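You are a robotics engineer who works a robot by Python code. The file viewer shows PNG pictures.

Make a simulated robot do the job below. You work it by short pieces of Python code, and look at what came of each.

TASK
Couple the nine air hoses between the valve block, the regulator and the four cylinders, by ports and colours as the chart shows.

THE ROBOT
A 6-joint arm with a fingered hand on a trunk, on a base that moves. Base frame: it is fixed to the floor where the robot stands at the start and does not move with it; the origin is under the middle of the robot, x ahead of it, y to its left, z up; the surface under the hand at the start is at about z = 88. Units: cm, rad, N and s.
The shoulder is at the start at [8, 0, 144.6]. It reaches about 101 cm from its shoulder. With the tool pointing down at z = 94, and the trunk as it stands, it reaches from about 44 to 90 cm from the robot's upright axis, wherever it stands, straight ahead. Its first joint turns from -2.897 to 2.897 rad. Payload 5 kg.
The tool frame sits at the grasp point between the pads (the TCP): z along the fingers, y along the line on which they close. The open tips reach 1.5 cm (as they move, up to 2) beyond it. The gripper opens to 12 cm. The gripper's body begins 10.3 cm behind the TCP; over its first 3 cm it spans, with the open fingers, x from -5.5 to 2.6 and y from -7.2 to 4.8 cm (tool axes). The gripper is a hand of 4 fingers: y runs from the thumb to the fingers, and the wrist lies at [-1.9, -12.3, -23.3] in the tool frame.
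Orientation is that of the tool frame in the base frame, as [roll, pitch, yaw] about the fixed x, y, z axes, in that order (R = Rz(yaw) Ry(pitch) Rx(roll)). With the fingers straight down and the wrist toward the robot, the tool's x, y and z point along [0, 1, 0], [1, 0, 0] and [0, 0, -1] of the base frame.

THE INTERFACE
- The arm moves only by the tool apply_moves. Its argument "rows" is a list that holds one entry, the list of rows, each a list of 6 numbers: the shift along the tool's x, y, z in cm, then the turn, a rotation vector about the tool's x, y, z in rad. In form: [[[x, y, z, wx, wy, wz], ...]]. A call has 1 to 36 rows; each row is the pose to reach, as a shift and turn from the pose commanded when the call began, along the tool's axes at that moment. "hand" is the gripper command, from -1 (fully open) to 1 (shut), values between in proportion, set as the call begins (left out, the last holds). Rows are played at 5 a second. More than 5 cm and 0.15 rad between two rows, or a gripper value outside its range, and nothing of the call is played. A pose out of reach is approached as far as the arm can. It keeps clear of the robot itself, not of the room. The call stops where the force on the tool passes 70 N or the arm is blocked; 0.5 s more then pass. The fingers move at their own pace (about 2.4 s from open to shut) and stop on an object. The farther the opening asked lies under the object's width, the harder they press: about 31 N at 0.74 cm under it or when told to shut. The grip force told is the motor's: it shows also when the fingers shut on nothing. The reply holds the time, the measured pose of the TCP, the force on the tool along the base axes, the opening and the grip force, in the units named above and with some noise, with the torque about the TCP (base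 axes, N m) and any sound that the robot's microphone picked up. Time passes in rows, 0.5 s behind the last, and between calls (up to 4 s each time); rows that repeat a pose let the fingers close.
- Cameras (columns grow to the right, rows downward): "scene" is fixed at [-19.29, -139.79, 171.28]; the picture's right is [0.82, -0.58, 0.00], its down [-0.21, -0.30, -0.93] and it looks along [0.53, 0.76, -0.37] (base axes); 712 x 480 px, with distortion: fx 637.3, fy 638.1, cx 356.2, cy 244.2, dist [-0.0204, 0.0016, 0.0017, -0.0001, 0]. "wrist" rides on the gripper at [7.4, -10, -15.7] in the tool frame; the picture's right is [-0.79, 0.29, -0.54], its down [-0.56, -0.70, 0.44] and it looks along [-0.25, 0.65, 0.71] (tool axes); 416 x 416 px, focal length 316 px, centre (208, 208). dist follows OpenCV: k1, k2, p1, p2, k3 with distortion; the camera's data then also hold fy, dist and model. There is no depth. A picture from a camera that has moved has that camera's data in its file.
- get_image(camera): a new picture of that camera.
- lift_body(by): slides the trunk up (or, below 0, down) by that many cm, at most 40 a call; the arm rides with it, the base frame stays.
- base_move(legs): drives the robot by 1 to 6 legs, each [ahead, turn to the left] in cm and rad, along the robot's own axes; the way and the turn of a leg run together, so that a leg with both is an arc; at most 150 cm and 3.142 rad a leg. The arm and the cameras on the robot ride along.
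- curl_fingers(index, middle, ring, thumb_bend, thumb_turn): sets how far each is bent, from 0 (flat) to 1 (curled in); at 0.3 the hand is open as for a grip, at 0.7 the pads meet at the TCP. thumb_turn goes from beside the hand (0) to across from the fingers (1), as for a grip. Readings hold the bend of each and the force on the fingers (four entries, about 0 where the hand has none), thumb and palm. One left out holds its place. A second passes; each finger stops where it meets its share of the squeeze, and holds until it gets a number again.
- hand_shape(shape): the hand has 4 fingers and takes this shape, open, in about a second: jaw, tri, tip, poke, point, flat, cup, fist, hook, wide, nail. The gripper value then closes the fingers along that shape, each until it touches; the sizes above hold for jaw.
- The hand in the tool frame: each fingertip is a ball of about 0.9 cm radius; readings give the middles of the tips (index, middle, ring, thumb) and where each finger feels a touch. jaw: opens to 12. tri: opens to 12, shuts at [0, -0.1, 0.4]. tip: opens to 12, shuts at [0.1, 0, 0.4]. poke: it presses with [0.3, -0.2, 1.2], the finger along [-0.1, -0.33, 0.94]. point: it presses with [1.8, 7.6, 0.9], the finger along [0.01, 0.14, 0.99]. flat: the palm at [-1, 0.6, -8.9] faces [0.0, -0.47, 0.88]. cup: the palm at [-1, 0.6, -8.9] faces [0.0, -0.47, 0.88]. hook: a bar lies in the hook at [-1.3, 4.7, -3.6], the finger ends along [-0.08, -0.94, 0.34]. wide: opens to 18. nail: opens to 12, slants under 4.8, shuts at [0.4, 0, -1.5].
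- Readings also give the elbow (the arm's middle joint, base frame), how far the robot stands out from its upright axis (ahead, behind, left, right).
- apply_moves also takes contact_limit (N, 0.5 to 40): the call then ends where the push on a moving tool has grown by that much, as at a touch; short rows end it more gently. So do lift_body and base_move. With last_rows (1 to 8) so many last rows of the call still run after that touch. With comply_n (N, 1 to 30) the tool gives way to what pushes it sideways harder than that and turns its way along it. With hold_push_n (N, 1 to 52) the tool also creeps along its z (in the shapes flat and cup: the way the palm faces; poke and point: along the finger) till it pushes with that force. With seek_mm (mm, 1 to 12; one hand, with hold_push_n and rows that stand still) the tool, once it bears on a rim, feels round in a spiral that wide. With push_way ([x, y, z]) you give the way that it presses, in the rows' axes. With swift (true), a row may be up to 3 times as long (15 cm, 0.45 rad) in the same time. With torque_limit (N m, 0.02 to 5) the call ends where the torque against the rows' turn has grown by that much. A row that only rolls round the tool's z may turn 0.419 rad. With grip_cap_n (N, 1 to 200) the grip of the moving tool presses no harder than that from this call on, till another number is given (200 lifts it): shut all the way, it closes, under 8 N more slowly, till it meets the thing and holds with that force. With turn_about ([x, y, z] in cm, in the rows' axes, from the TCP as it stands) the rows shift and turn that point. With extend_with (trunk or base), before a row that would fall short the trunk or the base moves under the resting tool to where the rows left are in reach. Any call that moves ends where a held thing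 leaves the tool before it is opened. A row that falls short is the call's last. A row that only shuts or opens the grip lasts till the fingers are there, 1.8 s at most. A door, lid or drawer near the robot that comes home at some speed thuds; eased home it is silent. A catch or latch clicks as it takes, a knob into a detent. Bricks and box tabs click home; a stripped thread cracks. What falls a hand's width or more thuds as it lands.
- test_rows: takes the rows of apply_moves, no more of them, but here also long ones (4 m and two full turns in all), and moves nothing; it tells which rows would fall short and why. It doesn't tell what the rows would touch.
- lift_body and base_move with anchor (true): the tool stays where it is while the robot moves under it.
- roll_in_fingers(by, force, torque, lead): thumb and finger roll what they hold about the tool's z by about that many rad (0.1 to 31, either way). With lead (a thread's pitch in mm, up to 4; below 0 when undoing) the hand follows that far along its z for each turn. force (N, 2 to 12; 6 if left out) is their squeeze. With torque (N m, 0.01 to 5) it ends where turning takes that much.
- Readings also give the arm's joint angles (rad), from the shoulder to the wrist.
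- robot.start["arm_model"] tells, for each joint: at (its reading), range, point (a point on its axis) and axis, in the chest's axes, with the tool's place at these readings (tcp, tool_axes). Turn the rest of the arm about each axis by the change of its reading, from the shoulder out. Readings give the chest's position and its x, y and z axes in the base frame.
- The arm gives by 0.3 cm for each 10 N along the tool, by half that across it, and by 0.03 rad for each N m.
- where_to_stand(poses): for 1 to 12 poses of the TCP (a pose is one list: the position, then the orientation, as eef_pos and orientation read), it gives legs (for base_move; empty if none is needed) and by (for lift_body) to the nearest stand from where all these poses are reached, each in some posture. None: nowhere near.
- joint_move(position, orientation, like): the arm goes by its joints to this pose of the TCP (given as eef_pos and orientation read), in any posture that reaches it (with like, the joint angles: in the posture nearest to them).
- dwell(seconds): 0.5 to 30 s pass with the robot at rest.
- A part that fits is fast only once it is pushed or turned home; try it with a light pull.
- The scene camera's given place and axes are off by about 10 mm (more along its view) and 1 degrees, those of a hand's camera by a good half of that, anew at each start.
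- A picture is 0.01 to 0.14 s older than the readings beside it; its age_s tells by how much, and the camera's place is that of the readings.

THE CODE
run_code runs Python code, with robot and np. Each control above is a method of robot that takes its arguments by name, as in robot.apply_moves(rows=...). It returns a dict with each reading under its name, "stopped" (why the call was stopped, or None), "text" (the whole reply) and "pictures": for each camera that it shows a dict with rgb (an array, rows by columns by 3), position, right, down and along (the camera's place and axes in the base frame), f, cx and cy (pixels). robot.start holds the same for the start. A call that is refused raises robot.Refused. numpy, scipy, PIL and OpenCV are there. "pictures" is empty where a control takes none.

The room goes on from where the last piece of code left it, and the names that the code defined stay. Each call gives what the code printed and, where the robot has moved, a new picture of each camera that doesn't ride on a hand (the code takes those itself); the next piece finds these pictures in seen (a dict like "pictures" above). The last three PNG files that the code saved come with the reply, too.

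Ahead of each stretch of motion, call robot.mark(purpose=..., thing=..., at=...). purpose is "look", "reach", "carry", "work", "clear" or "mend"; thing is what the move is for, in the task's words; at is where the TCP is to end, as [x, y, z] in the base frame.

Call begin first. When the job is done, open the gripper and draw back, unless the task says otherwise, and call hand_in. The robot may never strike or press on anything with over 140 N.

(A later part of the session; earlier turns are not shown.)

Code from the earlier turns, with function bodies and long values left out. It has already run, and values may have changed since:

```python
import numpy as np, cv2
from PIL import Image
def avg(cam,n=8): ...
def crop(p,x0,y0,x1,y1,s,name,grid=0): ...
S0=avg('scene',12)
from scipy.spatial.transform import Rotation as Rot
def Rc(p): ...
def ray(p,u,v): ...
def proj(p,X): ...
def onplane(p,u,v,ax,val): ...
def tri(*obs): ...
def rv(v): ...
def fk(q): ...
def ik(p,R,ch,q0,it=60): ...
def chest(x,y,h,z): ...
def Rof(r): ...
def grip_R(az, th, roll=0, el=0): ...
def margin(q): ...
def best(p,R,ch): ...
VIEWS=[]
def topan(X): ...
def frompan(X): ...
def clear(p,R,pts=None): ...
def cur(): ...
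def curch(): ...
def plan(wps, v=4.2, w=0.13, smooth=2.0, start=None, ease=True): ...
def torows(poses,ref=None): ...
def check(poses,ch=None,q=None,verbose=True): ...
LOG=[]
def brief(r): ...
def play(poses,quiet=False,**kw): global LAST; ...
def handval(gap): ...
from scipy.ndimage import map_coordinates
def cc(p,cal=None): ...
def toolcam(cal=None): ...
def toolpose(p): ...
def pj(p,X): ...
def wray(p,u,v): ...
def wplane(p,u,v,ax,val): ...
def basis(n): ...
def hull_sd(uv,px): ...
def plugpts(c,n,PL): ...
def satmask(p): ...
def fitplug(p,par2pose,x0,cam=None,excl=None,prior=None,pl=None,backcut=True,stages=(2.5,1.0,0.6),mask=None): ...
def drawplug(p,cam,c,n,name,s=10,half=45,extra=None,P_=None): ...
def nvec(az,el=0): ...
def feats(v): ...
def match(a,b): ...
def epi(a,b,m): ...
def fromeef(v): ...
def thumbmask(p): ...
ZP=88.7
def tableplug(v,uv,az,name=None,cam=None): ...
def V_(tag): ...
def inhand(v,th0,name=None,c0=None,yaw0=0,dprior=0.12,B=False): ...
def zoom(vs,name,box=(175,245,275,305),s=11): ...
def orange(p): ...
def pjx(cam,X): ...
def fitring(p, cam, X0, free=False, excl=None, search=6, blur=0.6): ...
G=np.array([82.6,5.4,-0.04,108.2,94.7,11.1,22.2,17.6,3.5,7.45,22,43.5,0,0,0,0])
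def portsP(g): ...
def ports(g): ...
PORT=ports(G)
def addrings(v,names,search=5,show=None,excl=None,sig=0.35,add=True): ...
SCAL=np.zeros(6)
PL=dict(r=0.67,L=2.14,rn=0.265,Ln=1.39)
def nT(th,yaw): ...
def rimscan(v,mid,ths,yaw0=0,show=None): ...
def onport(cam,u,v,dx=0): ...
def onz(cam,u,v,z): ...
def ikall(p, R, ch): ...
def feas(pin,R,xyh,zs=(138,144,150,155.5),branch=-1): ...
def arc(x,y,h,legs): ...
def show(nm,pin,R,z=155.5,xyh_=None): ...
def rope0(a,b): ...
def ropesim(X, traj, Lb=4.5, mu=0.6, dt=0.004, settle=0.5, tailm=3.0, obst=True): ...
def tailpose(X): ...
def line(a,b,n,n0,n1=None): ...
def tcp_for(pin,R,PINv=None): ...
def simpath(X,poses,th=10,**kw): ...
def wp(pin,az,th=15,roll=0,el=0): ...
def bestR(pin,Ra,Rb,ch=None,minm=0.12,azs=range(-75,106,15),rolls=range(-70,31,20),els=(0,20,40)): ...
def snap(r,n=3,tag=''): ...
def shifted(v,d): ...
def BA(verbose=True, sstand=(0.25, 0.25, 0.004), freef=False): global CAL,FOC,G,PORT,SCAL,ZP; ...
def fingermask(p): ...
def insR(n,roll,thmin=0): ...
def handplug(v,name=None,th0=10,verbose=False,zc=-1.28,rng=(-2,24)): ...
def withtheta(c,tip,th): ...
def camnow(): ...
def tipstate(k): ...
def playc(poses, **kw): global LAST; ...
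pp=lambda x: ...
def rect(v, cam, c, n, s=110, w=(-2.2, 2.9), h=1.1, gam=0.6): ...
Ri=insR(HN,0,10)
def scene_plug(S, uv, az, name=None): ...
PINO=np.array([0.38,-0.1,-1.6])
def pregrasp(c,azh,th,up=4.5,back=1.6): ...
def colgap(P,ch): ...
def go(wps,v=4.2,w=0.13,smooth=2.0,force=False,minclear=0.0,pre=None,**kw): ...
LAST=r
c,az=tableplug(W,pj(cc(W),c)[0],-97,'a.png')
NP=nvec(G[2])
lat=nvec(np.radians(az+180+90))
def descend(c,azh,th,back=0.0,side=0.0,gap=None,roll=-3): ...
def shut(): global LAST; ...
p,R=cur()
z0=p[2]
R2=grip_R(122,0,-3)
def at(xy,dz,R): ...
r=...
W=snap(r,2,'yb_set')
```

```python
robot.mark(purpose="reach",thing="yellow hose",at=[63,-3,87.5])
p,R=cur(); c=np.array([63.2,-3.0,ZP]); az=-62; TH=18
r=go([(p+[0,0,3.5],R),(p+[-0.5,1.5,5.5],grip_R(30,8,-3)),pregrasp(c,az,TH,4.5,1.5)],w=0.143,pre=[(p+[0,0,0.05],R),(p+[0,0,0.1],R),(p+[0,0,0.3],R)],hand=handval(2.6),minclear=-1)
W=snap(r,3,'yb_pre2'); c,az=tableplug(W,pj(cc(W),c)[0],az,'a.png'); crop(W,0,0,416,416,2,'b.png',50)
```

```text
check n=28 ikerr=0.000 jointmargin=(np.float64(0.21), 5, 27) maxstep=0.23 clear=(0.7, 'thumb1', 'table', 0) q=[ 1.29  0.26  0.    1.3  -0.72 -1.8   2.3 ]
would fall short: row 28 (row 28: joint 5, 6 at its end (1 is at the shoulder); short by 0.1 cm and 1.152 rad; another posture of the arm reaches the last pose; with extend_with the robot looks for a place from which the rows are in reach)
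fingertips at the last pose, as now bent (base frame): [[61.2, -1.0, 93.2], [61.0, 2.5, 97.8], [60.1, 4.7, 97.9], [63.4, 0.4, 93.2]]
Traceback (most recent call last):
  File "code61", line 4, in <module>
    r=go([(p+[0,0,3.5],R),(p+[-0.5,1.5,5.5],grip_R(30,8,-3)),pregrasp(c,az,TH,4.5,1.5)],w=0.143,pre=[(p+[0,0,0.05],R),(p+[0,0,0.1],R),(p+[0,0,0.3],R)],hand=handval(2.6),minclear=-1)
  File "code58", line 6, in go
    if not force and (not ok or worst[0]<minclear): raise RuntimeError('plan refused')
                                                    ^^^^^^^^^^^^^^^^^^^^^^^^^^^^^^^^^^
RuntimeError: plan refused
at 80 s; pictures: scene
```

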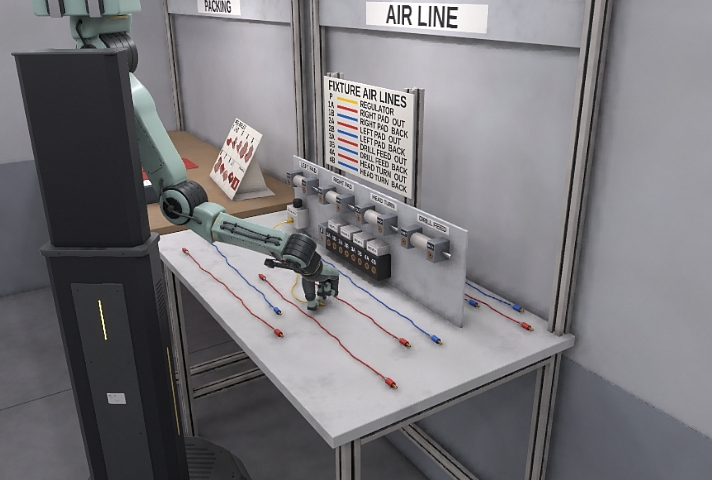

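```python
def torows(poses,ref=None):
    p0,R0=ref or cur(); out=[]; prev=np.zeros(3)
    for p,R in poses:
        w=Rot.from_matrix(R0.T@R).as_rotvec(); a=np.linalg.norm(w)
        if a>2.5:
            w2=w*(a-2*np.pi)/a
            if np.linalg.norm(w2-prev)<np.linalg.norm(w-prev): w=w2
        prev=w; out.append([*map(float,R0.T@(p-p0)),*map(float,w)])
    return out
az=-56
r=go([(p+[0,0,3.5],R),(p+[-0.5,1.5,5.5],grip_R(30,8,-3)),pregrasp(c,az,TH,4.5,1.5)],w=0.143,pre=[(p+[0,0,0.05],R),(p+[0,0,0.1],R),(p+[0,0,0.3],R)],hand=handval(2.6),minclear=-1)
W=snap(r,3,'yb_pre2'); c,az=tableplug(W,pj(cc(W),c)[0],az,'a.png'); crop(W,0,0,416,416,2,'b.png',50)
```

```text
check n=27 ikerr=0.000 jointmargin=(np.float64(0.27), 5, 26) maxstep=0.23 clear=(0.7, 'thumb1', 'table', 0) q=[ 1.29  0.21  0.    1.37 -0.74 -1.74  2.21]
t 87.7 pos [61.83, -0.8, 91.53] F [0.2, 0.0, 0.2] M [0.02, -0.01, 0.02] gap 2.8 grip 0.0 chestz 155.28 stopped: None | joints allow a turn about the tool's z of: [0.873, -4.887]
plug [62.84  0.32 88.7 ] az -95.4 err 0.386
at 88 s; pictures: scene, a.png, b.png
```

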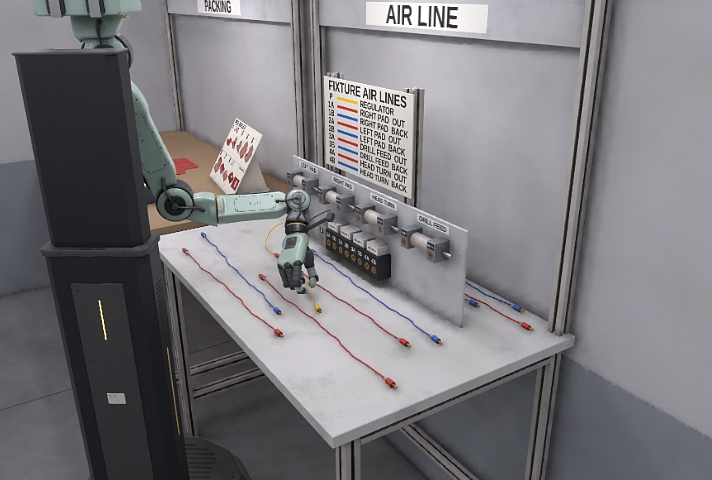

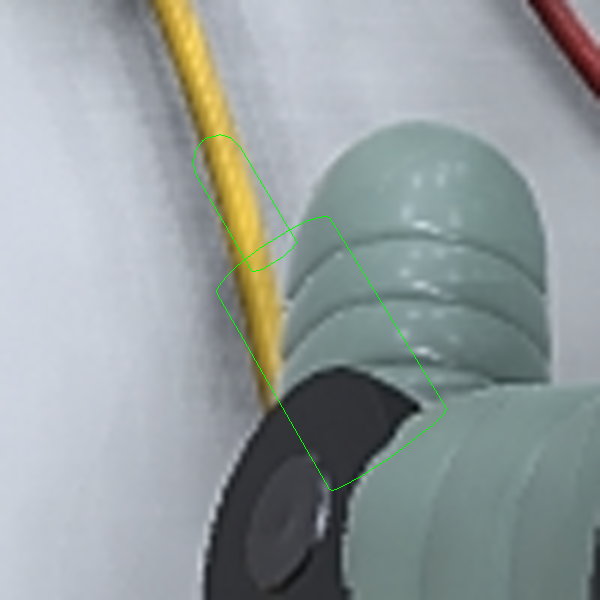

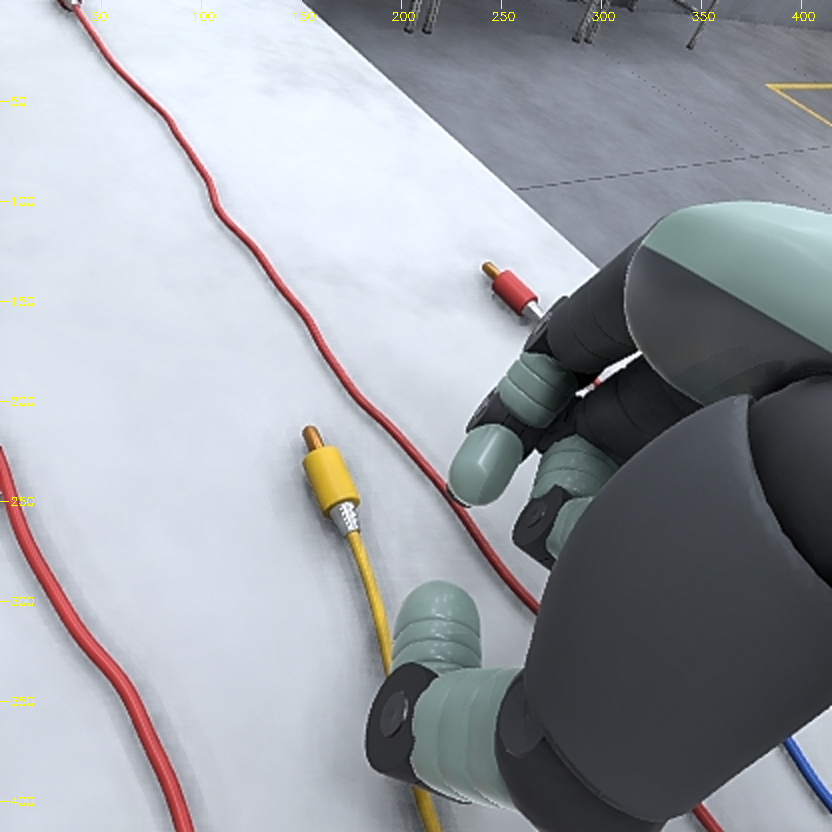

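```python
def colmask(v,col):
    im=v['rgb']; R_,G_,B_=im[...,0],im[...,1],im[...,2]; s=(im.max(2)-im.min(2))/(im.max(2)+12)
    if col=='y': return (s>0.45)&(G_>0.72*R_)&(B_<0.6*G_)
    if col=='r': return (s>0.4)&(G_<0.5*R_)&(B_<0.55*R_)&(B_>0.6*G_)
    return (s>0.4)&(B_>1.25*G_)&(B_>1.7*R_)
def findplug(v,col,cexp,name=None,rad=9):
    cam=cc(v); m=cv2.morphologyEx(colmask(v,col).astype(np.uint8),cv2.MORPH_CLOSE,np.ones((3,3),np.uint8)); dt=cv2.distanceTransform(m,cv2.DIST_L2,5); cand=[]
    sc=cam['f']/((np.array(cexp)-cam['position'])@cam['along']); n,lab,st,ce=cv2.connectedComponentsWithStats((dt>0.40*sc).astype(np.uint8))
    for i in range(1,n):
        X=wplane(cam,*ce[i],2,ZP); cand.append((np.linalg.norm(X[:2]-np.array(cexp)[:2]),X))
    d,X=min(cand,key=lambda x:x[0]); assert d<rad,(d,X)
    sm=satmask(v); im=v['rgb']; br=((im[...,0]>im[...,1]*1.15)&(im[...,1]>im[...,2]*1.2)&(im[...,1]>0.4*im[...,0])&(im[...,1]<0.78*im[...,0])).astype(float); best=[]
    for a in range(0,360,6):
        uv=pj(cam,np.array([X+s*nvec(np.radians(a)) for s in(1.5,1.8,2.1)])); uv2=pj(cam,np.array([X+s*nvec(np.radians(a)) for s in(-0.8,0.8,-2.6,-3.0)]))
        best.append((map_coordinates(cv2.blur(br,(3,3)),uv[:,::-1].T,order=1).mean()*2+map_coordinates(m.astype(float),uv2[:,::-1].T,order=1).mean(),a))
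    a=max(best)[1]; a=(a+180)%360-180
    return tableplug(v,pj(cam,X)[0],a,name)
c,az=findplug(W,'y',[62,-5,ZP],'a.png')
for a,th in[(az,18),(az+10,18),(az+15,18)]:
    R=grip_R(a,th,-3); s=[x for x in ikall(np.array([*c[:2],89])-R@PINO,R,curch()) if x[1][5]<0]; print(round(a),[(round(m,2),q.round(2),clear(np.array([*c[:2],89])-R@PINO,R,P)) for m,q,P in s])
lat=nvec(np.radians(az+90)); print('r2 lateral',[(wplane(cc(W),*uv,2,88.2)-c)@lat for uv in[(183,202),(205,225),(224,248)]])
```

```text
plug [61.41 -5.89 88.7 ] az -103.9 err 0.082
-104 []
-94 [(np.float64(0.11), array([ 1.44,  0.7 ,  0.  ,  0.42, -0.53, -1.67,  2.89]), (0.5, 'thumb1', 'table'))]
-89 [(np.float64(0.22), array([ 1.43,  0.61,  0.  ,  0.59, -0.57, -1.71,  2.78]), (0.5, 'thumb1', 'table'))]
r2 lateral [np.float64(-2.9127806932446525), np.float64(-3.762674543445932), np.float64(-4.319241131696528)]
at 88 s; pictures: a.png
```

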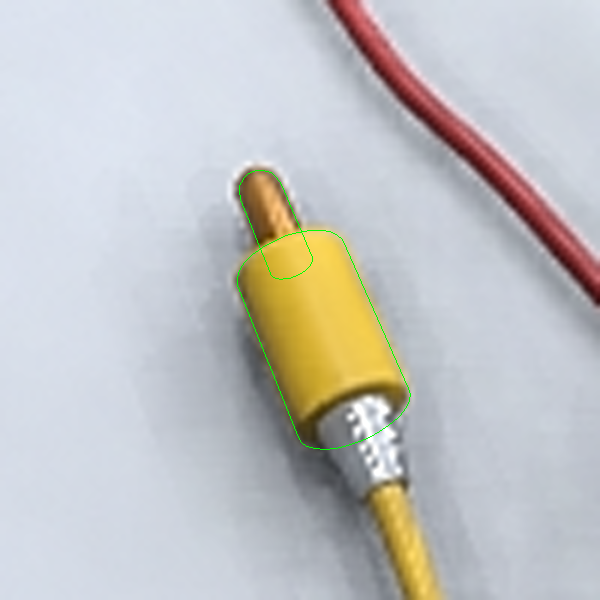

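```python
azh=-95; R=grip_R(azh,TH,-3); BACK=0.35
pin=np.array([c[0],c[1],88.98])-BACK*nvec(np.radians(az)); tg=pin-R@PINO
robot.mark(purpose="reach",thing="yellow hose",at=list(tg))
r=go([(tg+[0,0,4.8],R)])
r=robot.lift_body(by=-3); LAST=r; brief(r)
r=descend(pin,azh,TH); print(r['joint angles'])
W=snap(r,2,'yb_dn2'); crop(W,150,190,300,350,5,'a.png',10)
```

```text
check n=7 ikerr=0.000 jointmargin=(np.float64(0.1), 5, 4) maxstep=0.11 clear=(3.2, 'fore', 'HTo', 6) q=[ 1.44  0.58  0.    0.79 -0.55 -1.91  2.77]
t 89.5 pos [61.2, -5.63, 92.29] F [-0.1, 0.6, 0.7] M [0.03, -0.05, 0.03] gap 2.8 grip 0.2 chestz 155.28 stopped: None | joints allow a turn about the tool's z of: [0.175, -5.585]
t 90.4 pos [61.19, -5.66, 89.33] F [0.0, -0.3, -0.1] M [0.01, -0.02, 0.02] gap 2.8 grip 0.0 chestz 152.65 stopped: None | 
check n=8 ikerr=0.000 jointmargin=(np.float64(0.12), 5, 0) maxstep=0.04 clear=(-0.0, 'thumb1', 'table', 7) q=[ 1.44  0.63  0.    0.61 -0.53 -1.8   2.84]
t 92.1 pos [61.58, -5.4, 87.49] F [0.3, -1.3, 0.4] M [0.01, -0.02, -0.01] gap 2.74 grip 0.0 chestz 152.43 stopped: stopped in row 6: the force on the tool changed by as much as was asked; the commanded pose now lies on the row's line, as far along as the tool got | touch: [-, -, -, [-0.21, -2.62, -0.69]] ; joints allow a turn about the tool's z of: [0.175, -5.585] ; stopped in row 6: the force on the tool changed by as much as was asked; the commanded pose now lies on the row's line, as far along as the tool got
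tips [59.19 -5.38 88.93] [63.88 -5.57 88.83] want [61.5  -5.55 88.98]
[1.435, 0.607, 0.0, 0.698, -0.529, -1.845, 2.81]
at 92 s; pictures: scene, a.png
```

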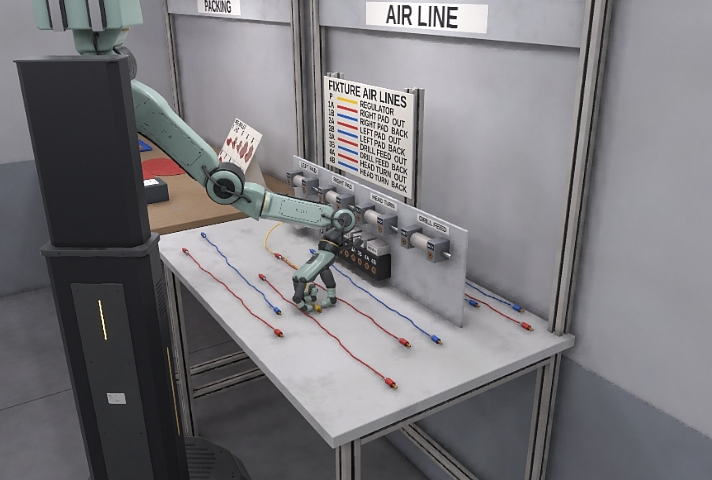

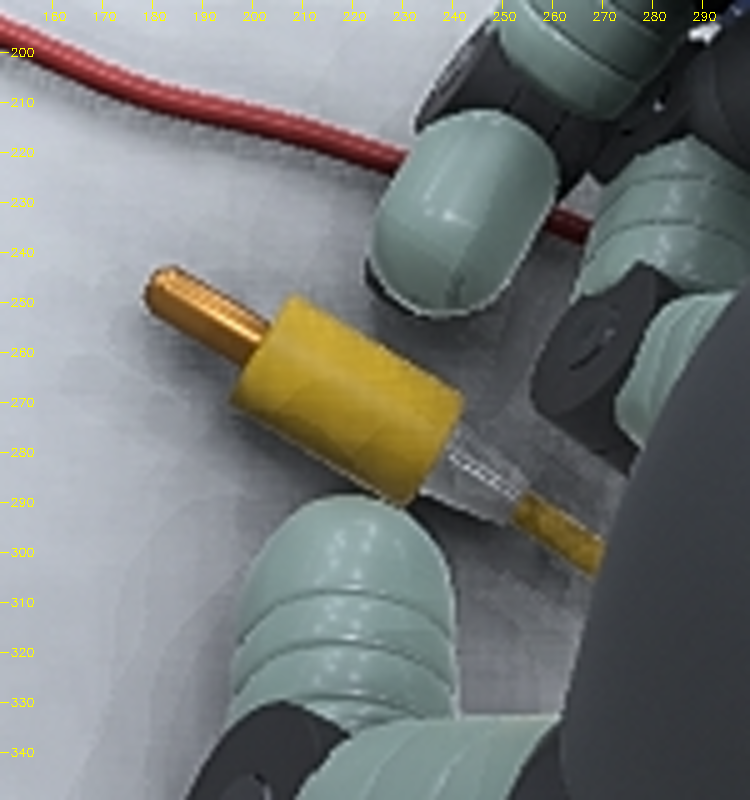

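```python
r=shut()
robot.mark(purpose="carry",thing="yellow hose",at=list(PORT['P']))
p,R=cur(); PIN=np.array([0.42,-0.35,-1.28])
r=go([(p+[0,0.5,3],grip_R(-88,TH,-3)),wp([64,14,97],-30,15,15),wp(PORT['P']-9*NP+[0,0,1.0],8,15,30)],pre=[(p+[0,0,0.6],R)],grip_cap_n=13,hand=1.0,minclear=-1); print(r['finger forces'])
W=snap(r,6,'P9'); HC,HN,HT=handplug(W,'a.png',verbose=True); addrings(W,['P','1A'],search=4,show='b.png',add=False)
Image.fromarray(rect(W,toolcam(),HC,HN,s=150)).save('c.png')
```

```text
t 94.8 pos [61.58, -5.43, 87.37] F [-0.5, 0.3, 4.0] M [0.0, -0.04, 0.01] gap 0.82 grip 5.6 chestz 152.4 stopped: None | mean force: [-0.16, -0.24, 3.91] ; touch: [[0.49, 0.54, -1.27], -, -, [-0.04, -1.37, -1.13]] ; joints allow a turn about the tool's z of: [0.175, -5.585]
[[0.45, 1.1, -1.5], [-1.11, -0.35, -6.72], [-3.35, -0.56, -7.59], [0.27, -1.71, -1.68]] [5.2, 0.0, 0.0, 0.0, 7.0, 0.0]
check n=17 ikerr=0.000 jointmargin=(np.float64(0.05), 5, 3) maxstep=0.22 clear=(1.1, 'thumb1', 'table', 0) q=[ 1.02  0.13  0.    1.72 -0.08 -1.61  1.47]
t 98.7 pos [75.25, 28.13, 92.9] F [0.0, 0.0, -0.5] M [0.0, 0.02, 0.02] gap 0.58 grip 13.1 chestz 152.4 stopped: None | touch: [[0.51, 0.44, -1.2], -, -, [0.14, -0.97, -1.35]] ; joints allow a turn about the tool's z of: [0.698, -4.014]
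[11.2, 0.0, 0.1, 0.0, 10.6, 0.0]
in hand: centre [ 0.68 -0.33 -1.17] theta 9.6 yaw -7.0 tip [ 3.11 -0.64 -0.76] len 2.48 err 0.159 rim 0.02
[ 0.    0.    0.   -0.   -0.   -0.    0.   -0.   -0.    0.01  0.02 -0.02 -0.11 -0.19 -0.21 -0.15  0.04  0.34]
P [ 87.8  184.69] d [3.16 2.4 ] amp [0.69] e 0.061 1.0
1A [137.99 123.5 ] d [2.4  2.84] amp [0.79] e 0.123 1.0
at 99 s; pictures: scene, a.png, b.png, c.png
```

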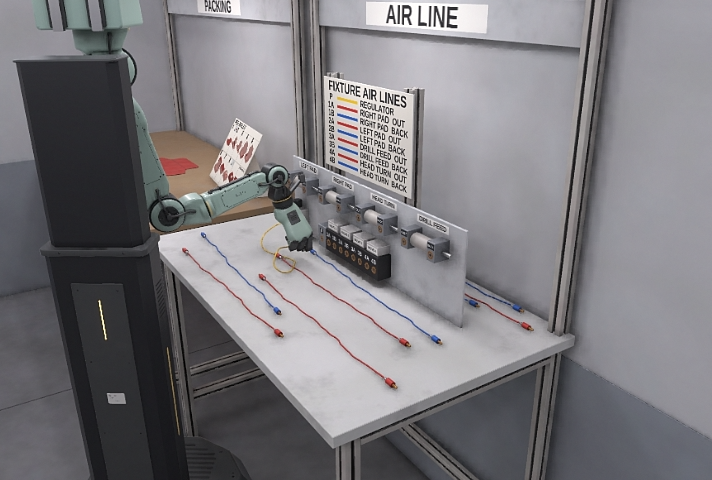

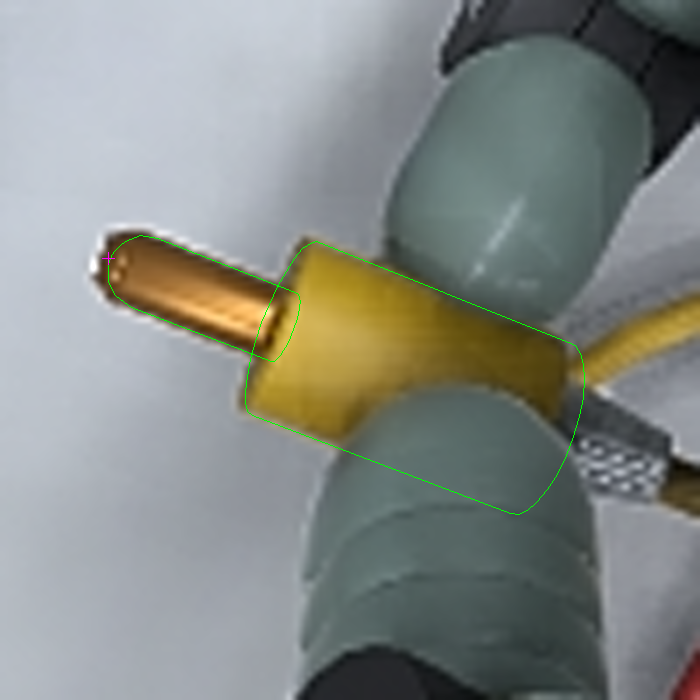

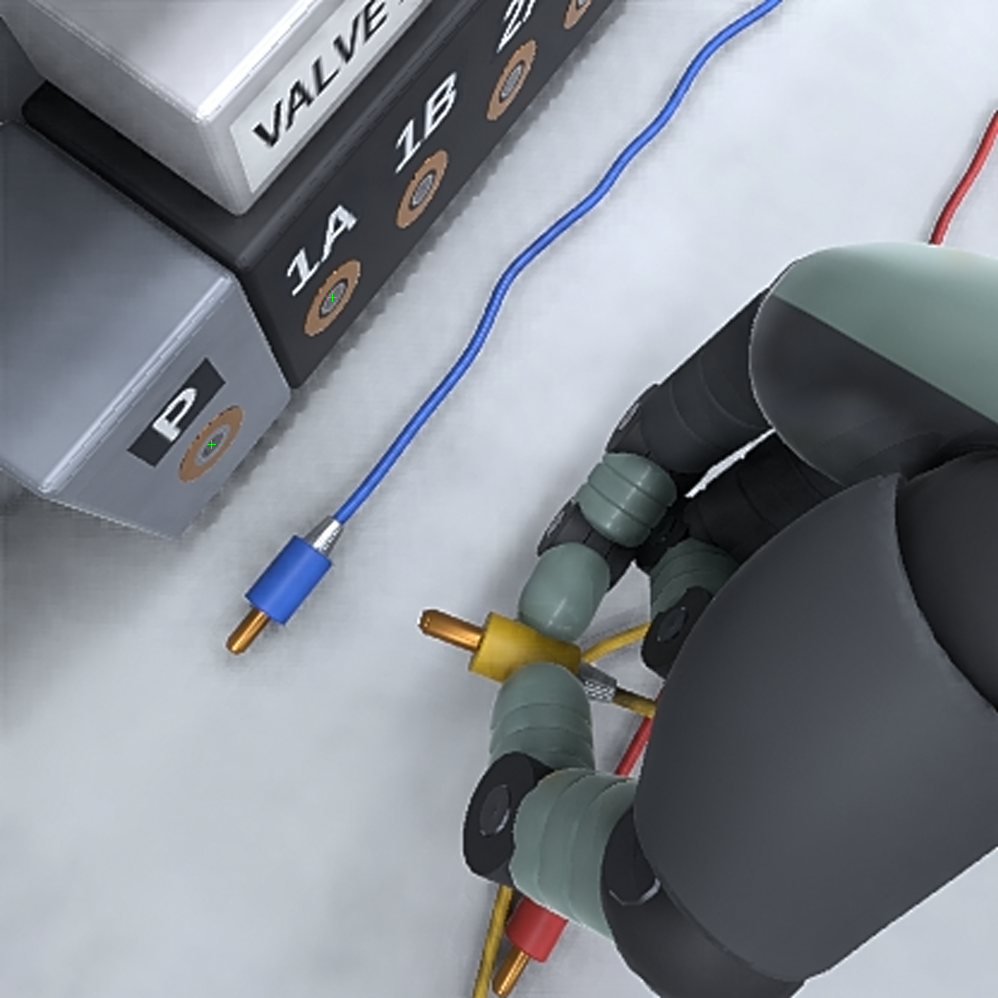

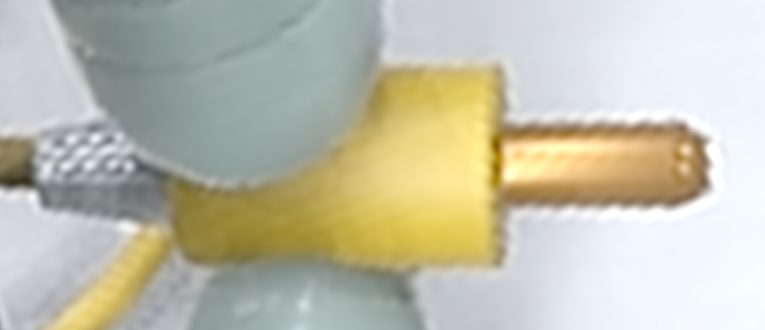

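```python
def facebeta(v,c,n,col):
    # width of the sleeve's front face along the axis: nipple's foot to the outer rim
    cam=toolcam(); f=c+n*PL['L']/2; d=f-cam['position']; d/=np.linalg.norm(d); e1=n-(n@d)*d; e1/=np.linalg.norm(e1); e2=np.cross(d,e1); xs=np.arange(-0.6,0.6,0.01)
    def prof(ls): return np.mean([np.stack([map_coordinates(v['rgb'][...,k],pj(cam,f+np.outer(xs,e1)+l*e2)[:,::-1].T,order=3) for k in range(3)],-1) for l in ls],0)
    out=[]
    for s in(-1,1):
        P=prof(s*np.array([0.42,0.46,0.5])); sat=(P.max(1)-P.min(1))/(P.max(1)+12); a=np.median(sat[:25]); b=np.median(sat[-20:]); i=np.where(sat>(a+b)/2)[0]; out.append(xs[i[-1]] if len(i) else np.nan)
    P=prof([-0.17,-0.1,0.0,0.1,0.17]); 
    h={'y':-P[:,1]/(P[:,0]+5),'r':P[:,1]/(P[:,0]+5)-P[:,2]/(P[:,0]+5),'b':(P[:,0]-P[:,2])/(P.sum(1)+15)}[col]
    a=np.median(h[:25]); b=np.median(h[-30:]); i=np.where(h<(a+b)/2)[0]; foot=xs[i[i<95][-1]]
    w=np.nanmean(out)-foot; return float(np.degrees(np.arcsin(np.clip(w/0.80,-1,1)))),out,foot
def handplug2(v,col,beta=None,fwd=0.35,name=None,zc=-1.27):
    cam=toolcam(); t=v['tips']; pin=np.array([0.45,(t[0][1]+t[3][1])/2-0.08,zc]); d=pin-cam['position']; d/=np.linalg.norm(d); ex=thumbmask(v)
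    def fit(x,b,st):
        def pp(x): return np.array(x[:3]),nT(x[3],x[4])
        def pr(x):
            c,n=pp(x); vf=c+n*PL['L']/2-cam['position']; vf/=np.linalg.norm(vf); q=c+n*(pin[0]-c[0])/n[0]
            return np.array([(q-pin)@d/0.03,(np.degrees(np.arcsin(-n@vf))-b)/0.15])
        x,e=fitplug(v,pp,x,cam=cam,excl=ex,prior=pr,stages=st); return x,e,*pp(x)
    x,e,c,n=fit(np.r_[pin+fwd*nT(0.25,0),0.25,0],6 if beta is None else beta,(2.5,1.0,0.6)); b,o,ft=facebeta(v,c,n,col)
    if beta is None: x,e,c,n=fit(x,max(b,0),(0.8,0.6))
    tip=c+n*(PL['L']/2+PL['Ln'])
    print('in hand: face angle',round(b,1),np.round(o,2),round(ft,2),'centre',c,'theta',round(np.degrees(x[3]),1),'yaw',round(np.degrees(x[4]),1),'tip',tip,'err',round(e,3))
    if name:
        A=drawplug(v,cam,c,n,None,s=5,half=45,extra=[tip]); B=rect(v,cam,c,n,s=150,h=1.5); h=min(A.shape[0],B.shape[0]); Image.fromarray(np.hstack([A[:h],B[:h]])).save(name)
    return c,n,tip
for tg_ in('nail2','nail5','reg10','reg1','reg2'): handplug2(V_(tg_),'y',fwd=0)
HC,HN,HT=handplug2(W,'y',name='a.png'); S=avg('scene',6); crop(S,240,200,350,300,9,'b.png',20)
```

```text
in hand: face angle 4.7 [0.04 0.03] -0.03 centre [ 0.42 -0.02 -1.35] theta 18.0 yaw 0.8 tip [ 2.76  0.02 -0.59] err 0.065
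in hand: face angle 7.9 [0.1  0.06] -0.03 centre [ 0.4  -0.34 -1.29] theta 15.7 yaw -1.5 tip [ 2.77 -0.41 -0.62] err 0.115
in hand: face angle 7.9 [0.11 0.05] -0.03 centre [ 0.44 -0.39 -1.25] theta 13.0 yaw 2.7 tip [ 2.84 -0.27 -0.7 ] err 0.148
in hand: face angle 10.8 [0.07 0.05] -0.09 centre [ 0.48 -0.43 -1.26] theta 10.3 yaw 1.4 tip [ 2.9  -0.37 -0.82] err 0.144
in hand: face angle 11.5 [0.09 0.03] -0.1 centre [ 0.51 -0.48 -1.19] theta 8.0 yaw 3.4 tip [ 2.94 -0.33 -0.85] err 0.162
in hand: face angle 4.7 [0.05 0.04] -0.02 centre [ 0.71 -0.35 -1.18] theta 18.4 yaw -2.0 tip [ 3.04 -0.43 -0.41] err 0.152
at 99 s; pictures: a.png, b.png
```

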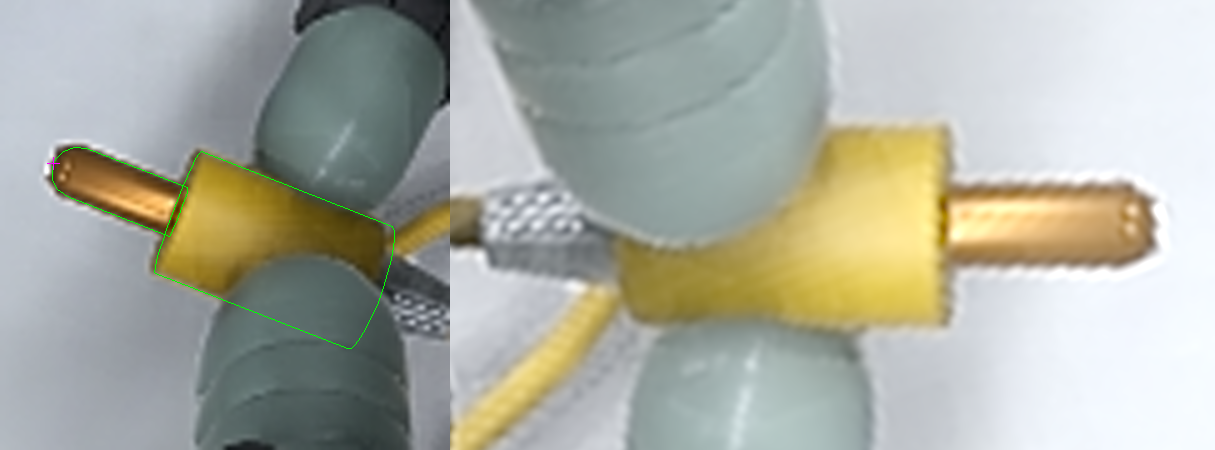

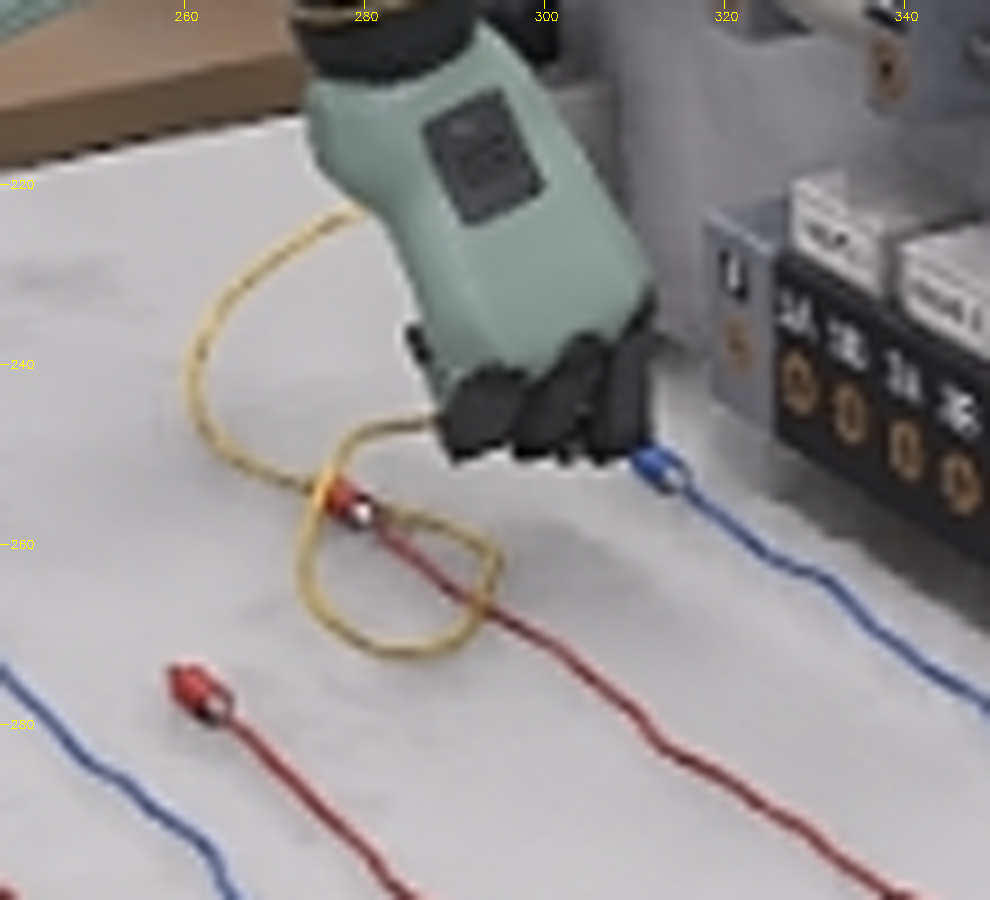

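```python
addrings(W,['P','1A','1B','2A'],search=5,sig=0.5); rr=BA(); print(rr['ring'].reshape(-1,2).T[:,-19:]); NP=nvec(G[2]); SC=cc(S0,SCAL); print(PORT['P'])
for v in VIEWS[-8:]: print(v['tag'],toolpose(v)[0]-v['eef'],np.degrees(Rot.from_matrix(toolpose(v)[1]@v['R'].T).as_rotvec()))
```

```text
P [ 87.8  184.69] d [3.16 2.4 ] amp [0.69] e 0.061 1.0
1A [137.99 123.5 ] d [2.4  2.84] amp [0.79] e 0.123 1.0
1B [175.19  78.37] d [2.25 2.67] amp [0.75] e 0.119 1.0
2A [212.36  33.02] d [1.95 2.42] amp [0.69] e 0.109 1.0
CAL [-0.48 -0.15  1.81 -0.16 -0.1  -0.22] +- [0.05 0.05 0.08 0.12 0.1  0.11] f 315.8 cost 42.4 
G [ 83.16   5.3   -0.04 107.1   93.43  11.17  22.47  17.83   3.58   7.47  22.28  43.71  -0.04   0.01   0.04  -0.01] yaw -2.48 
 +- [0.05 0.04 0.   0.07 0.08 0.05 0.03 0.04 0.02 0.01 0.05 0.06 0.03 0.04 0.06 0.03] ZP 88.75 stands [[-0.05, 0.1, 0.07], [-0.15, -0.06, 0.08], [-0.04, -0.01, 0.07]]
{'ring': 0.88, 'scene': 0.55, 'tp': 1.13, 'tip': 0.73, 'prior': 0.71, 'stand': 0.33}
[[-0.48 -0.13  0.8   0.57 -0.43  1.05  0.86 -0.7  -0.25  0.36  0.31  0.31  0.05  0.04 -0.44 -0.18  0.06 -0.2  -0.11]
 [ 3.4  -0.71 -0.51 -0.58 -0.51 -1.8  -0.59 -1.28 -0.89 -0.33  0.08  0.41  1.06  0.36  0.23  0.06 -0.32 -0.13  0.13]]
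[84.08 27.56 93.43]
regdone [-0.06 -0.1  -0.22] [ 0.    0.02 -0.06]
yb_pre [ 0.01 -0.08 -0.09] [-0.08  0.15  0.18]
yb_pre [-0.04 -0.13  0.17] [0.09 0.07 0.18]
yb_dn [ 0.08 -0.13 -0.07] [ 0.02 -0.09  0.17]
yb_set [-0.12 -0.18  0.02] [0.02 0.06 0.24]
yb_pre2 [-0.02 -0.05  0.03] [-0.1  -0.14  0.08]
yb_dn2 [-0.19 -0.16 -0.13] [ 0.01 -0.08  0.13]
P9 [-0.13 -0.09 -0.04] [ 0.01 -0.07  0.18]
at 99 s; pictures: none, as the robot has not moved
```

```python
def lineup(k,roll,s=0.9,thmin=14,off=(0,0),**kw):
    global Ri,TGT
    Ri=insR(HN,roll,thmin); TGT=PORT[k]+off[0]*nvec(G[2]+np.pi/2)+[0,0,off[1]]
    st=camnow(); d=(TGT-(st[0]+st[1]@HT))@NP
    wps=([(TGT-(s+1.5)*NP-Ri@HT,Ri)] if d>s+3 else [])+[(TGT-s*NP-Ri@HT,Ri)]
    ps=plan(wps,v=3,start=st); ok,worst,q=check(ps+[(TGT+1.5*NP-Ri@HT,Ri)]); assert ok and worst[0]>-0.3
    r=playc(ps,**kw); return tipstate(k)
def push(k,limit=12,upto=2.0,step=0.22,**kw):
    tp,tR=camnow(); s0=(tp+tR@HT-TGT)@NP
    ps=[(TGT+s*NP-Ri@HT,Ri) for s in np.arange(s0+step,upto+0.01,step)]
    r=playc(ps,contact_limit=limit,**kw); d=tipstate(k); print(r['finger forces'],r['fingertips'][0],r['fingertips'][3]); return r,d
HN,HT=withtheta(HC,HT,17.5)
robot.mark(purpose="carry",thing="yellow hose",at=list(PORT['P']-insR(HN,33)@HT))
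d=lineup('P',33)
W=snap(r,4,'P1'); W['tips']=np.array(LAST['fingertips']); h=handplug2(W,'y',name='a.png'); crop(W,0,0,416,416,2,'b.png',50)
```

```text
check n=5 ikerr=0.000 jointmargin=(np.float64(0.4), 5, 0) maxstep=0.13 clear=(0.5, 'thumb1', 'valve', 4) q=[ 1.    0.3   0.    1.46 -0.09 -1.54  1.75]
t 99.8 pos [80.3, 28.27, 92.14] F [0.2, -0.2, 0.4] M [0.02, 0.01, -0.02] gap 0.46 grip 13.0 chestz 152.55 stopped: None | touch: [[0.5, 0.32, -1.28], -, -, [0.14, -0.93, -1.38]] ; joints allow a turn about the tool's z of: [1.571, -4.014]
P tip-port (in, left, up) [-1.21 -0.07 -0.22] dir [ 1. -0.  0.]
in hand: face angle 13.0 [ 0.43 -0.09] -0.01 centre [ 0.92 -0.44 -1.18] theta 10.5 yaw -5.8 tip [ 3.33 -0.69 -0.73] err 0.334
at 100 s; pictures: scene, a.png, b.png
```

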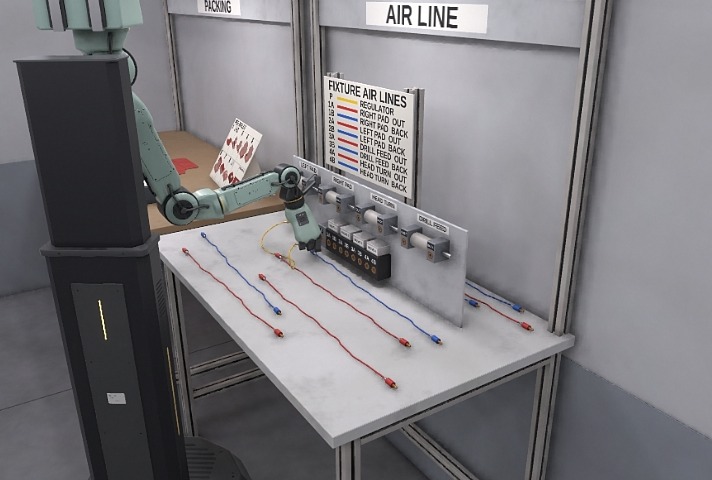

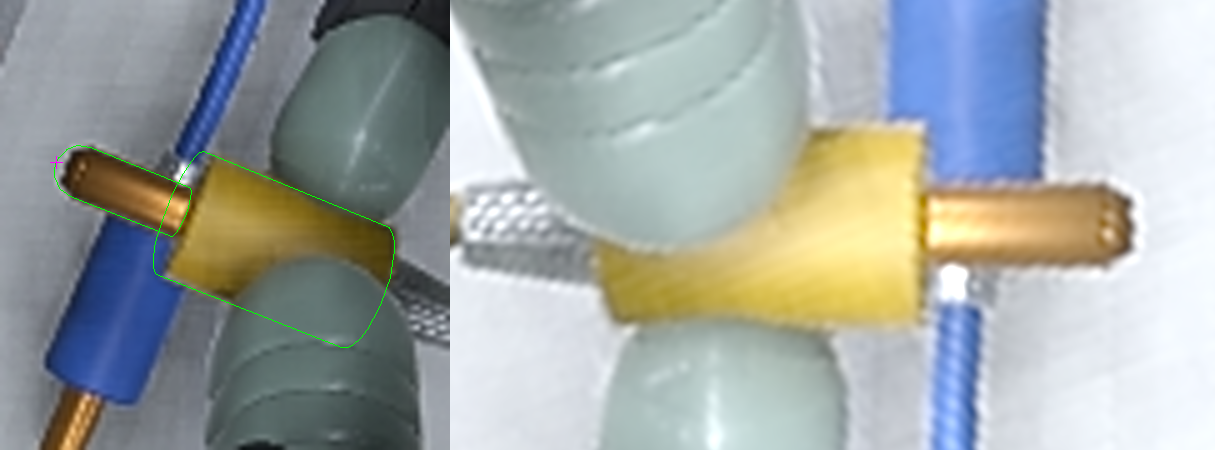

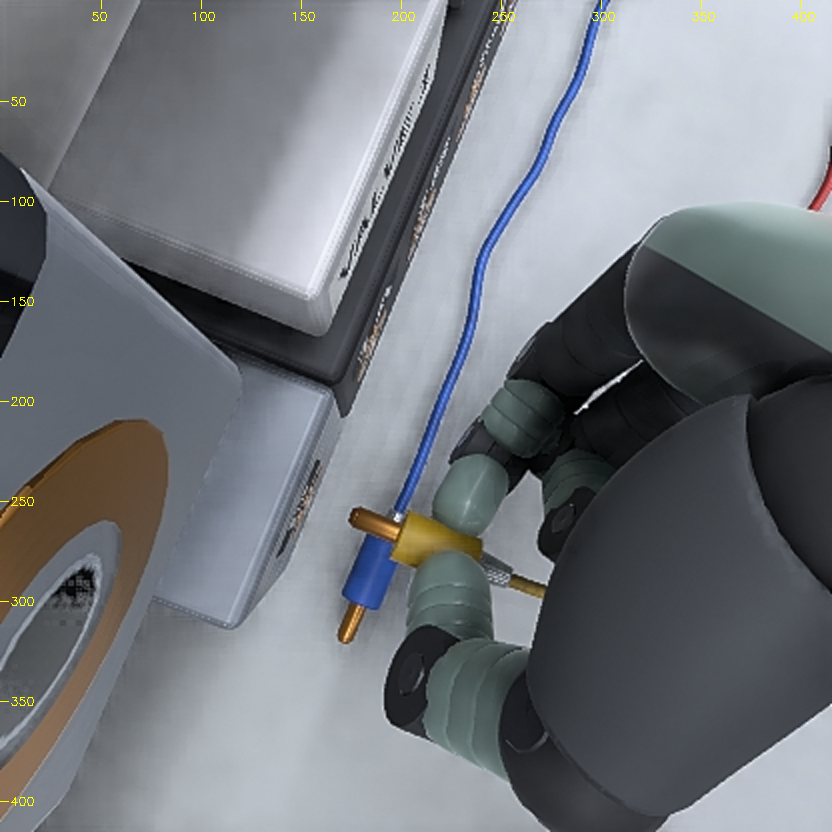

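```python
_satmask=satmask; CURCOL='y'
def satmask(p):
    im=p['rgb']; m=_satmask(p); R_,G_,B_=im[...,0]+1,im[...,1]+1,im[...,2]+1
    blue=B_>R_; red=(~blue)&(G_-B_<0.18*(R_-B_)); yel=(~blue)&(G_-B_>0.68*(R_-B_))
    return m*(~{'y':blue|red,'r':blue|yel,'b':red|yel}[CURCOL])
h=handplug2(W,'y')
robot.mark(purpose="work",thing="yellow hose",at=list(PORT['P']+1.4*NP-Ri@HT))
r,d=push('P',limit=14,grip_cap_n=15)
W=snap(r,2,'P0'); crop(W,110,170,310,350,5,'a.png',20)
```

```text
in hand: face angle 21.6 [0.54 0.03] -0.01 centre [ 0.77 -0.45 -1.24] theta 3.2 yaw -9.0 tip [ 3.2  -0.84 -1.1 ] err 0.186
t 103.1 pos [82.23, 28.24, 92.29] F [-4.5, -0.8, 2.0] M [0.01, -0.08, -0.05] gap 0.54 grip 15.4 chestz 152.46 stopped: stopped in row 14: the force on the tool changed by as much as was asked; the commanded pose now lies on the row's line, as far along as the tool got | touch: [[0.31, 0.41, -1.17], -, -, [0.15, -0.91, -1.24]] ; joints allow a turn about the tool's z of: [1.745, -3.316] ; stopped in row 14: the force on the tool changed by as much as was asked; the commanded pose now lies on the row's line, as far along as the tool got
P tip-port (in, left, up) [ 0.94 -0.09  0.02] dir [ 1.   -0.01 -0.  ]
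[15.5, 0.0, 0.0, 0.0, 15.2, 0.0] [0.47, 1.01, -1.38] [0.1, -1.53, -1.71]
at 103 s; pictures: scene, a.png
```

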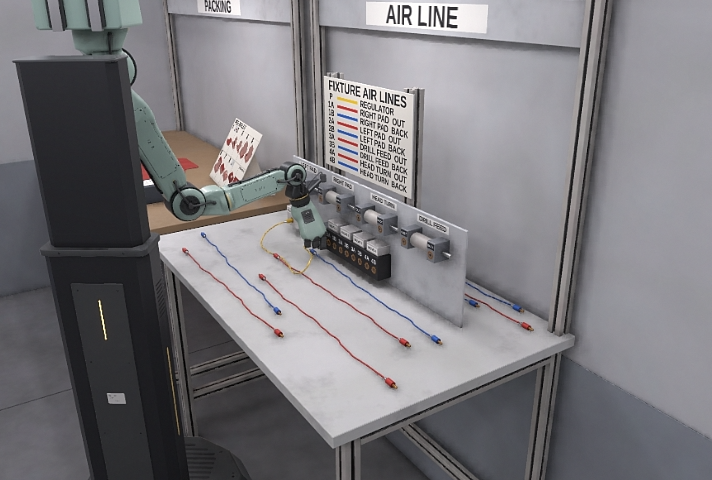

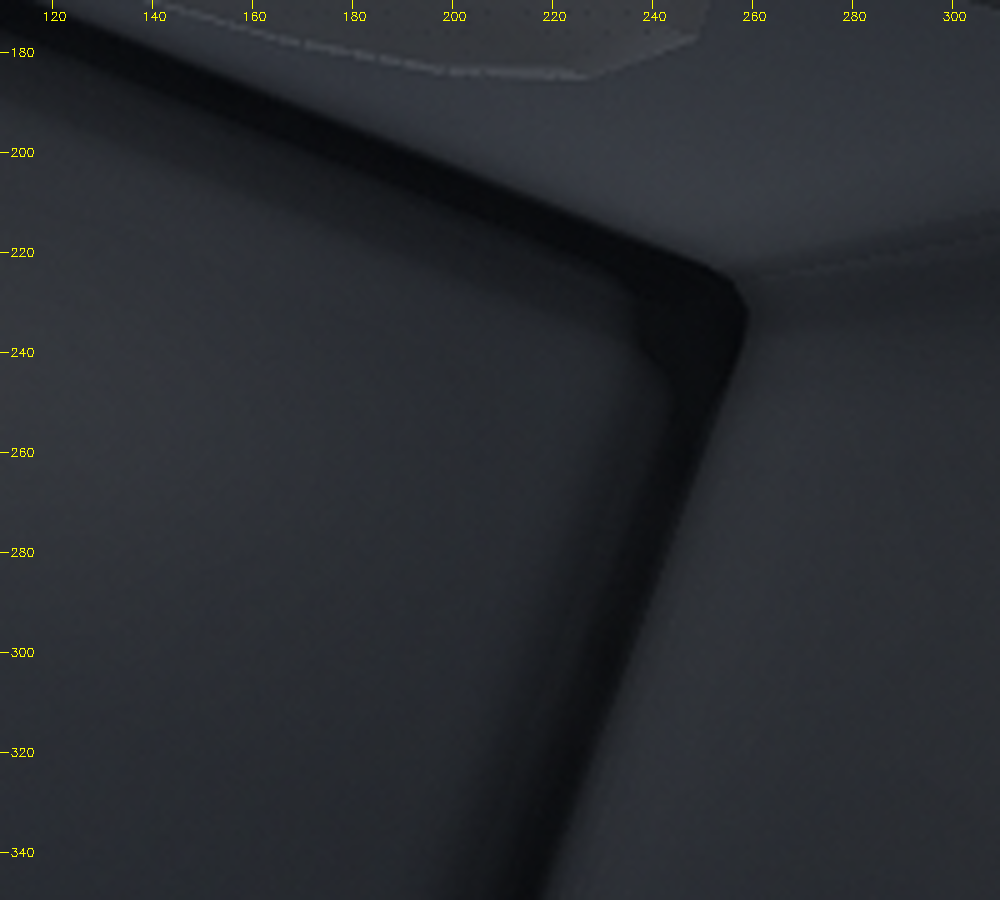

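```python
p,R=cur()
r=play([(p+s*NP,R) for s in np.arange(0.25,1.55,0.25)],contact_limit=22); d=tipstate('P'); print(r['finger forces'],r['fingertips'])
```

```text
t 104.8 pos [83.17, 28.16, 92.21] F [-17.7, -2.2, 3.3] M [0.02, -0.16, -0.11] gap 0.55 grip 15.3 chestz 152.37 stopped: None | touch: [[0.34, 0.47, -1.21], -, -, [0.01, -0.77, -1.42]] ; joints allow a turn about the tool's z of: [1.396, -3.142]
P tip-port (in, left, up) [ 1.86 -0.09  0.12] dir [ 1.   -0.01 -0.  ]
[16.2, 0.0, 0.0, 0.0, 16.8, 0.0] [[0.47, 1.01, -1.38], [-1.12, -0.21, -6.97], [-3.33, -0.51, -7.72], [-0.24, -1.52, -1.79]]
at 105 s; pictures: scene
```

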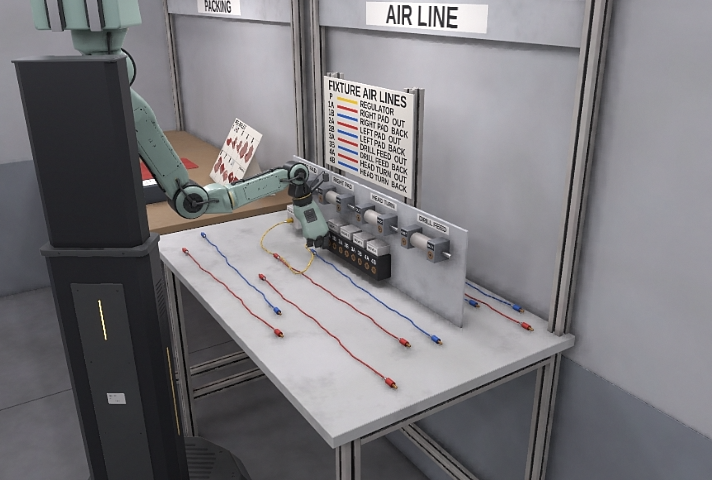

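```python
p,R=cur()
r=play([(p+s*NP,R) for s in(0.05,0.15,0.3,0.45,0.6)],contact_limit=10,hand=1.0,grip_cap_n=26); d=tipstate('P'); print(r['finger forces'],r['fingertips'])
S=avg('scene',8); crop(S,285,215,345,275,12,'b.png',10)
```

```text
t 106.0 pos [83.55, 28.14, 92.26] F [-23.8, -0.5, 6.0] M [-0.01, -0.15, -0.18] gap 0.51 grip 25.7 chestz 152.54 stopped: None | touch: [[0.52, 0.35, -0.95], -, -, [-0.03, -0.87, -1.3]] ; joints allow a turn about the tool's z of: [1.396, -2.967]
P tip-port (in, left, up) [ 2.16 -0.06  0.11] dir [ 1.   -0.01 -0.01]
[35.0, 0.0, 0.0, 0.1, 26.4, 0.0] [[0.45, 0.97, -1.53], [-1.12, -0.21, -6.97], [-3.33, -0.51, -7.72], [-0.24, -1.52, -1.79]]
at 106 s; pictures: scene, b.png
```

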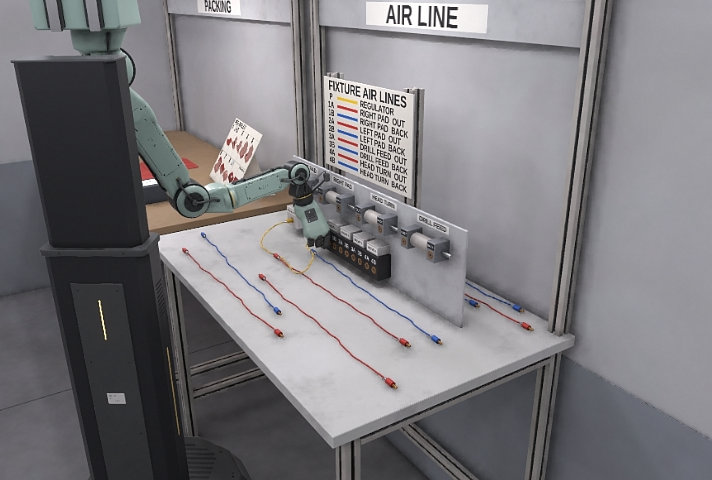

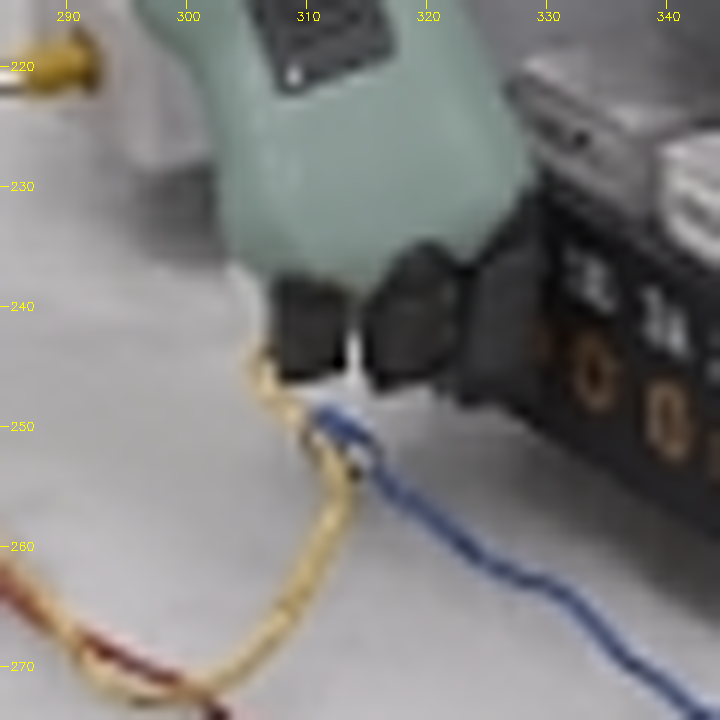

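```python
p,R=cur()
r=play([(p-s*NP,R) for s in(0.5,1.0,1.4,1.7,1.9,1.9,1.9)],hand=1.0,grip_cap_n=15); d=tipstate('P'); print(r['finger forces'],r['fingertips'])
W=snap(r,3,'P2'); crop(W,110,170,310,350,5,'a.png',20)
```

```text
t 107.4 pos [83.19, 28.22, 92.4] F [7.9, -1.6, 3.0] M [0.03, 0.12, 0.08] gap 0.48 grip 14.9 chestz 152.4 stopped: None | mean force: [6.36, -1.33, 2.51] ; touch: [[0.39, 0.49, -1.22], -, -, [0.09, -0.95, -1.29]] ; joints allow a turn about the tool's z of: [1.571, -3.316]
P tip-port (in, left, up) [ 1.86 -0.05  0.17] dir [ 1. -0. -0.]
[16.0, 0.0, 0.0, 0.1, 15.9, 0.0] [[0.53, 0.93, -1.36], [-1.12, -0.21, -6.97], [-3.33, -0.51, -7.72], [0.04, -1.51, -1.78]]
at 107 s; pictures: scene, a.png
```

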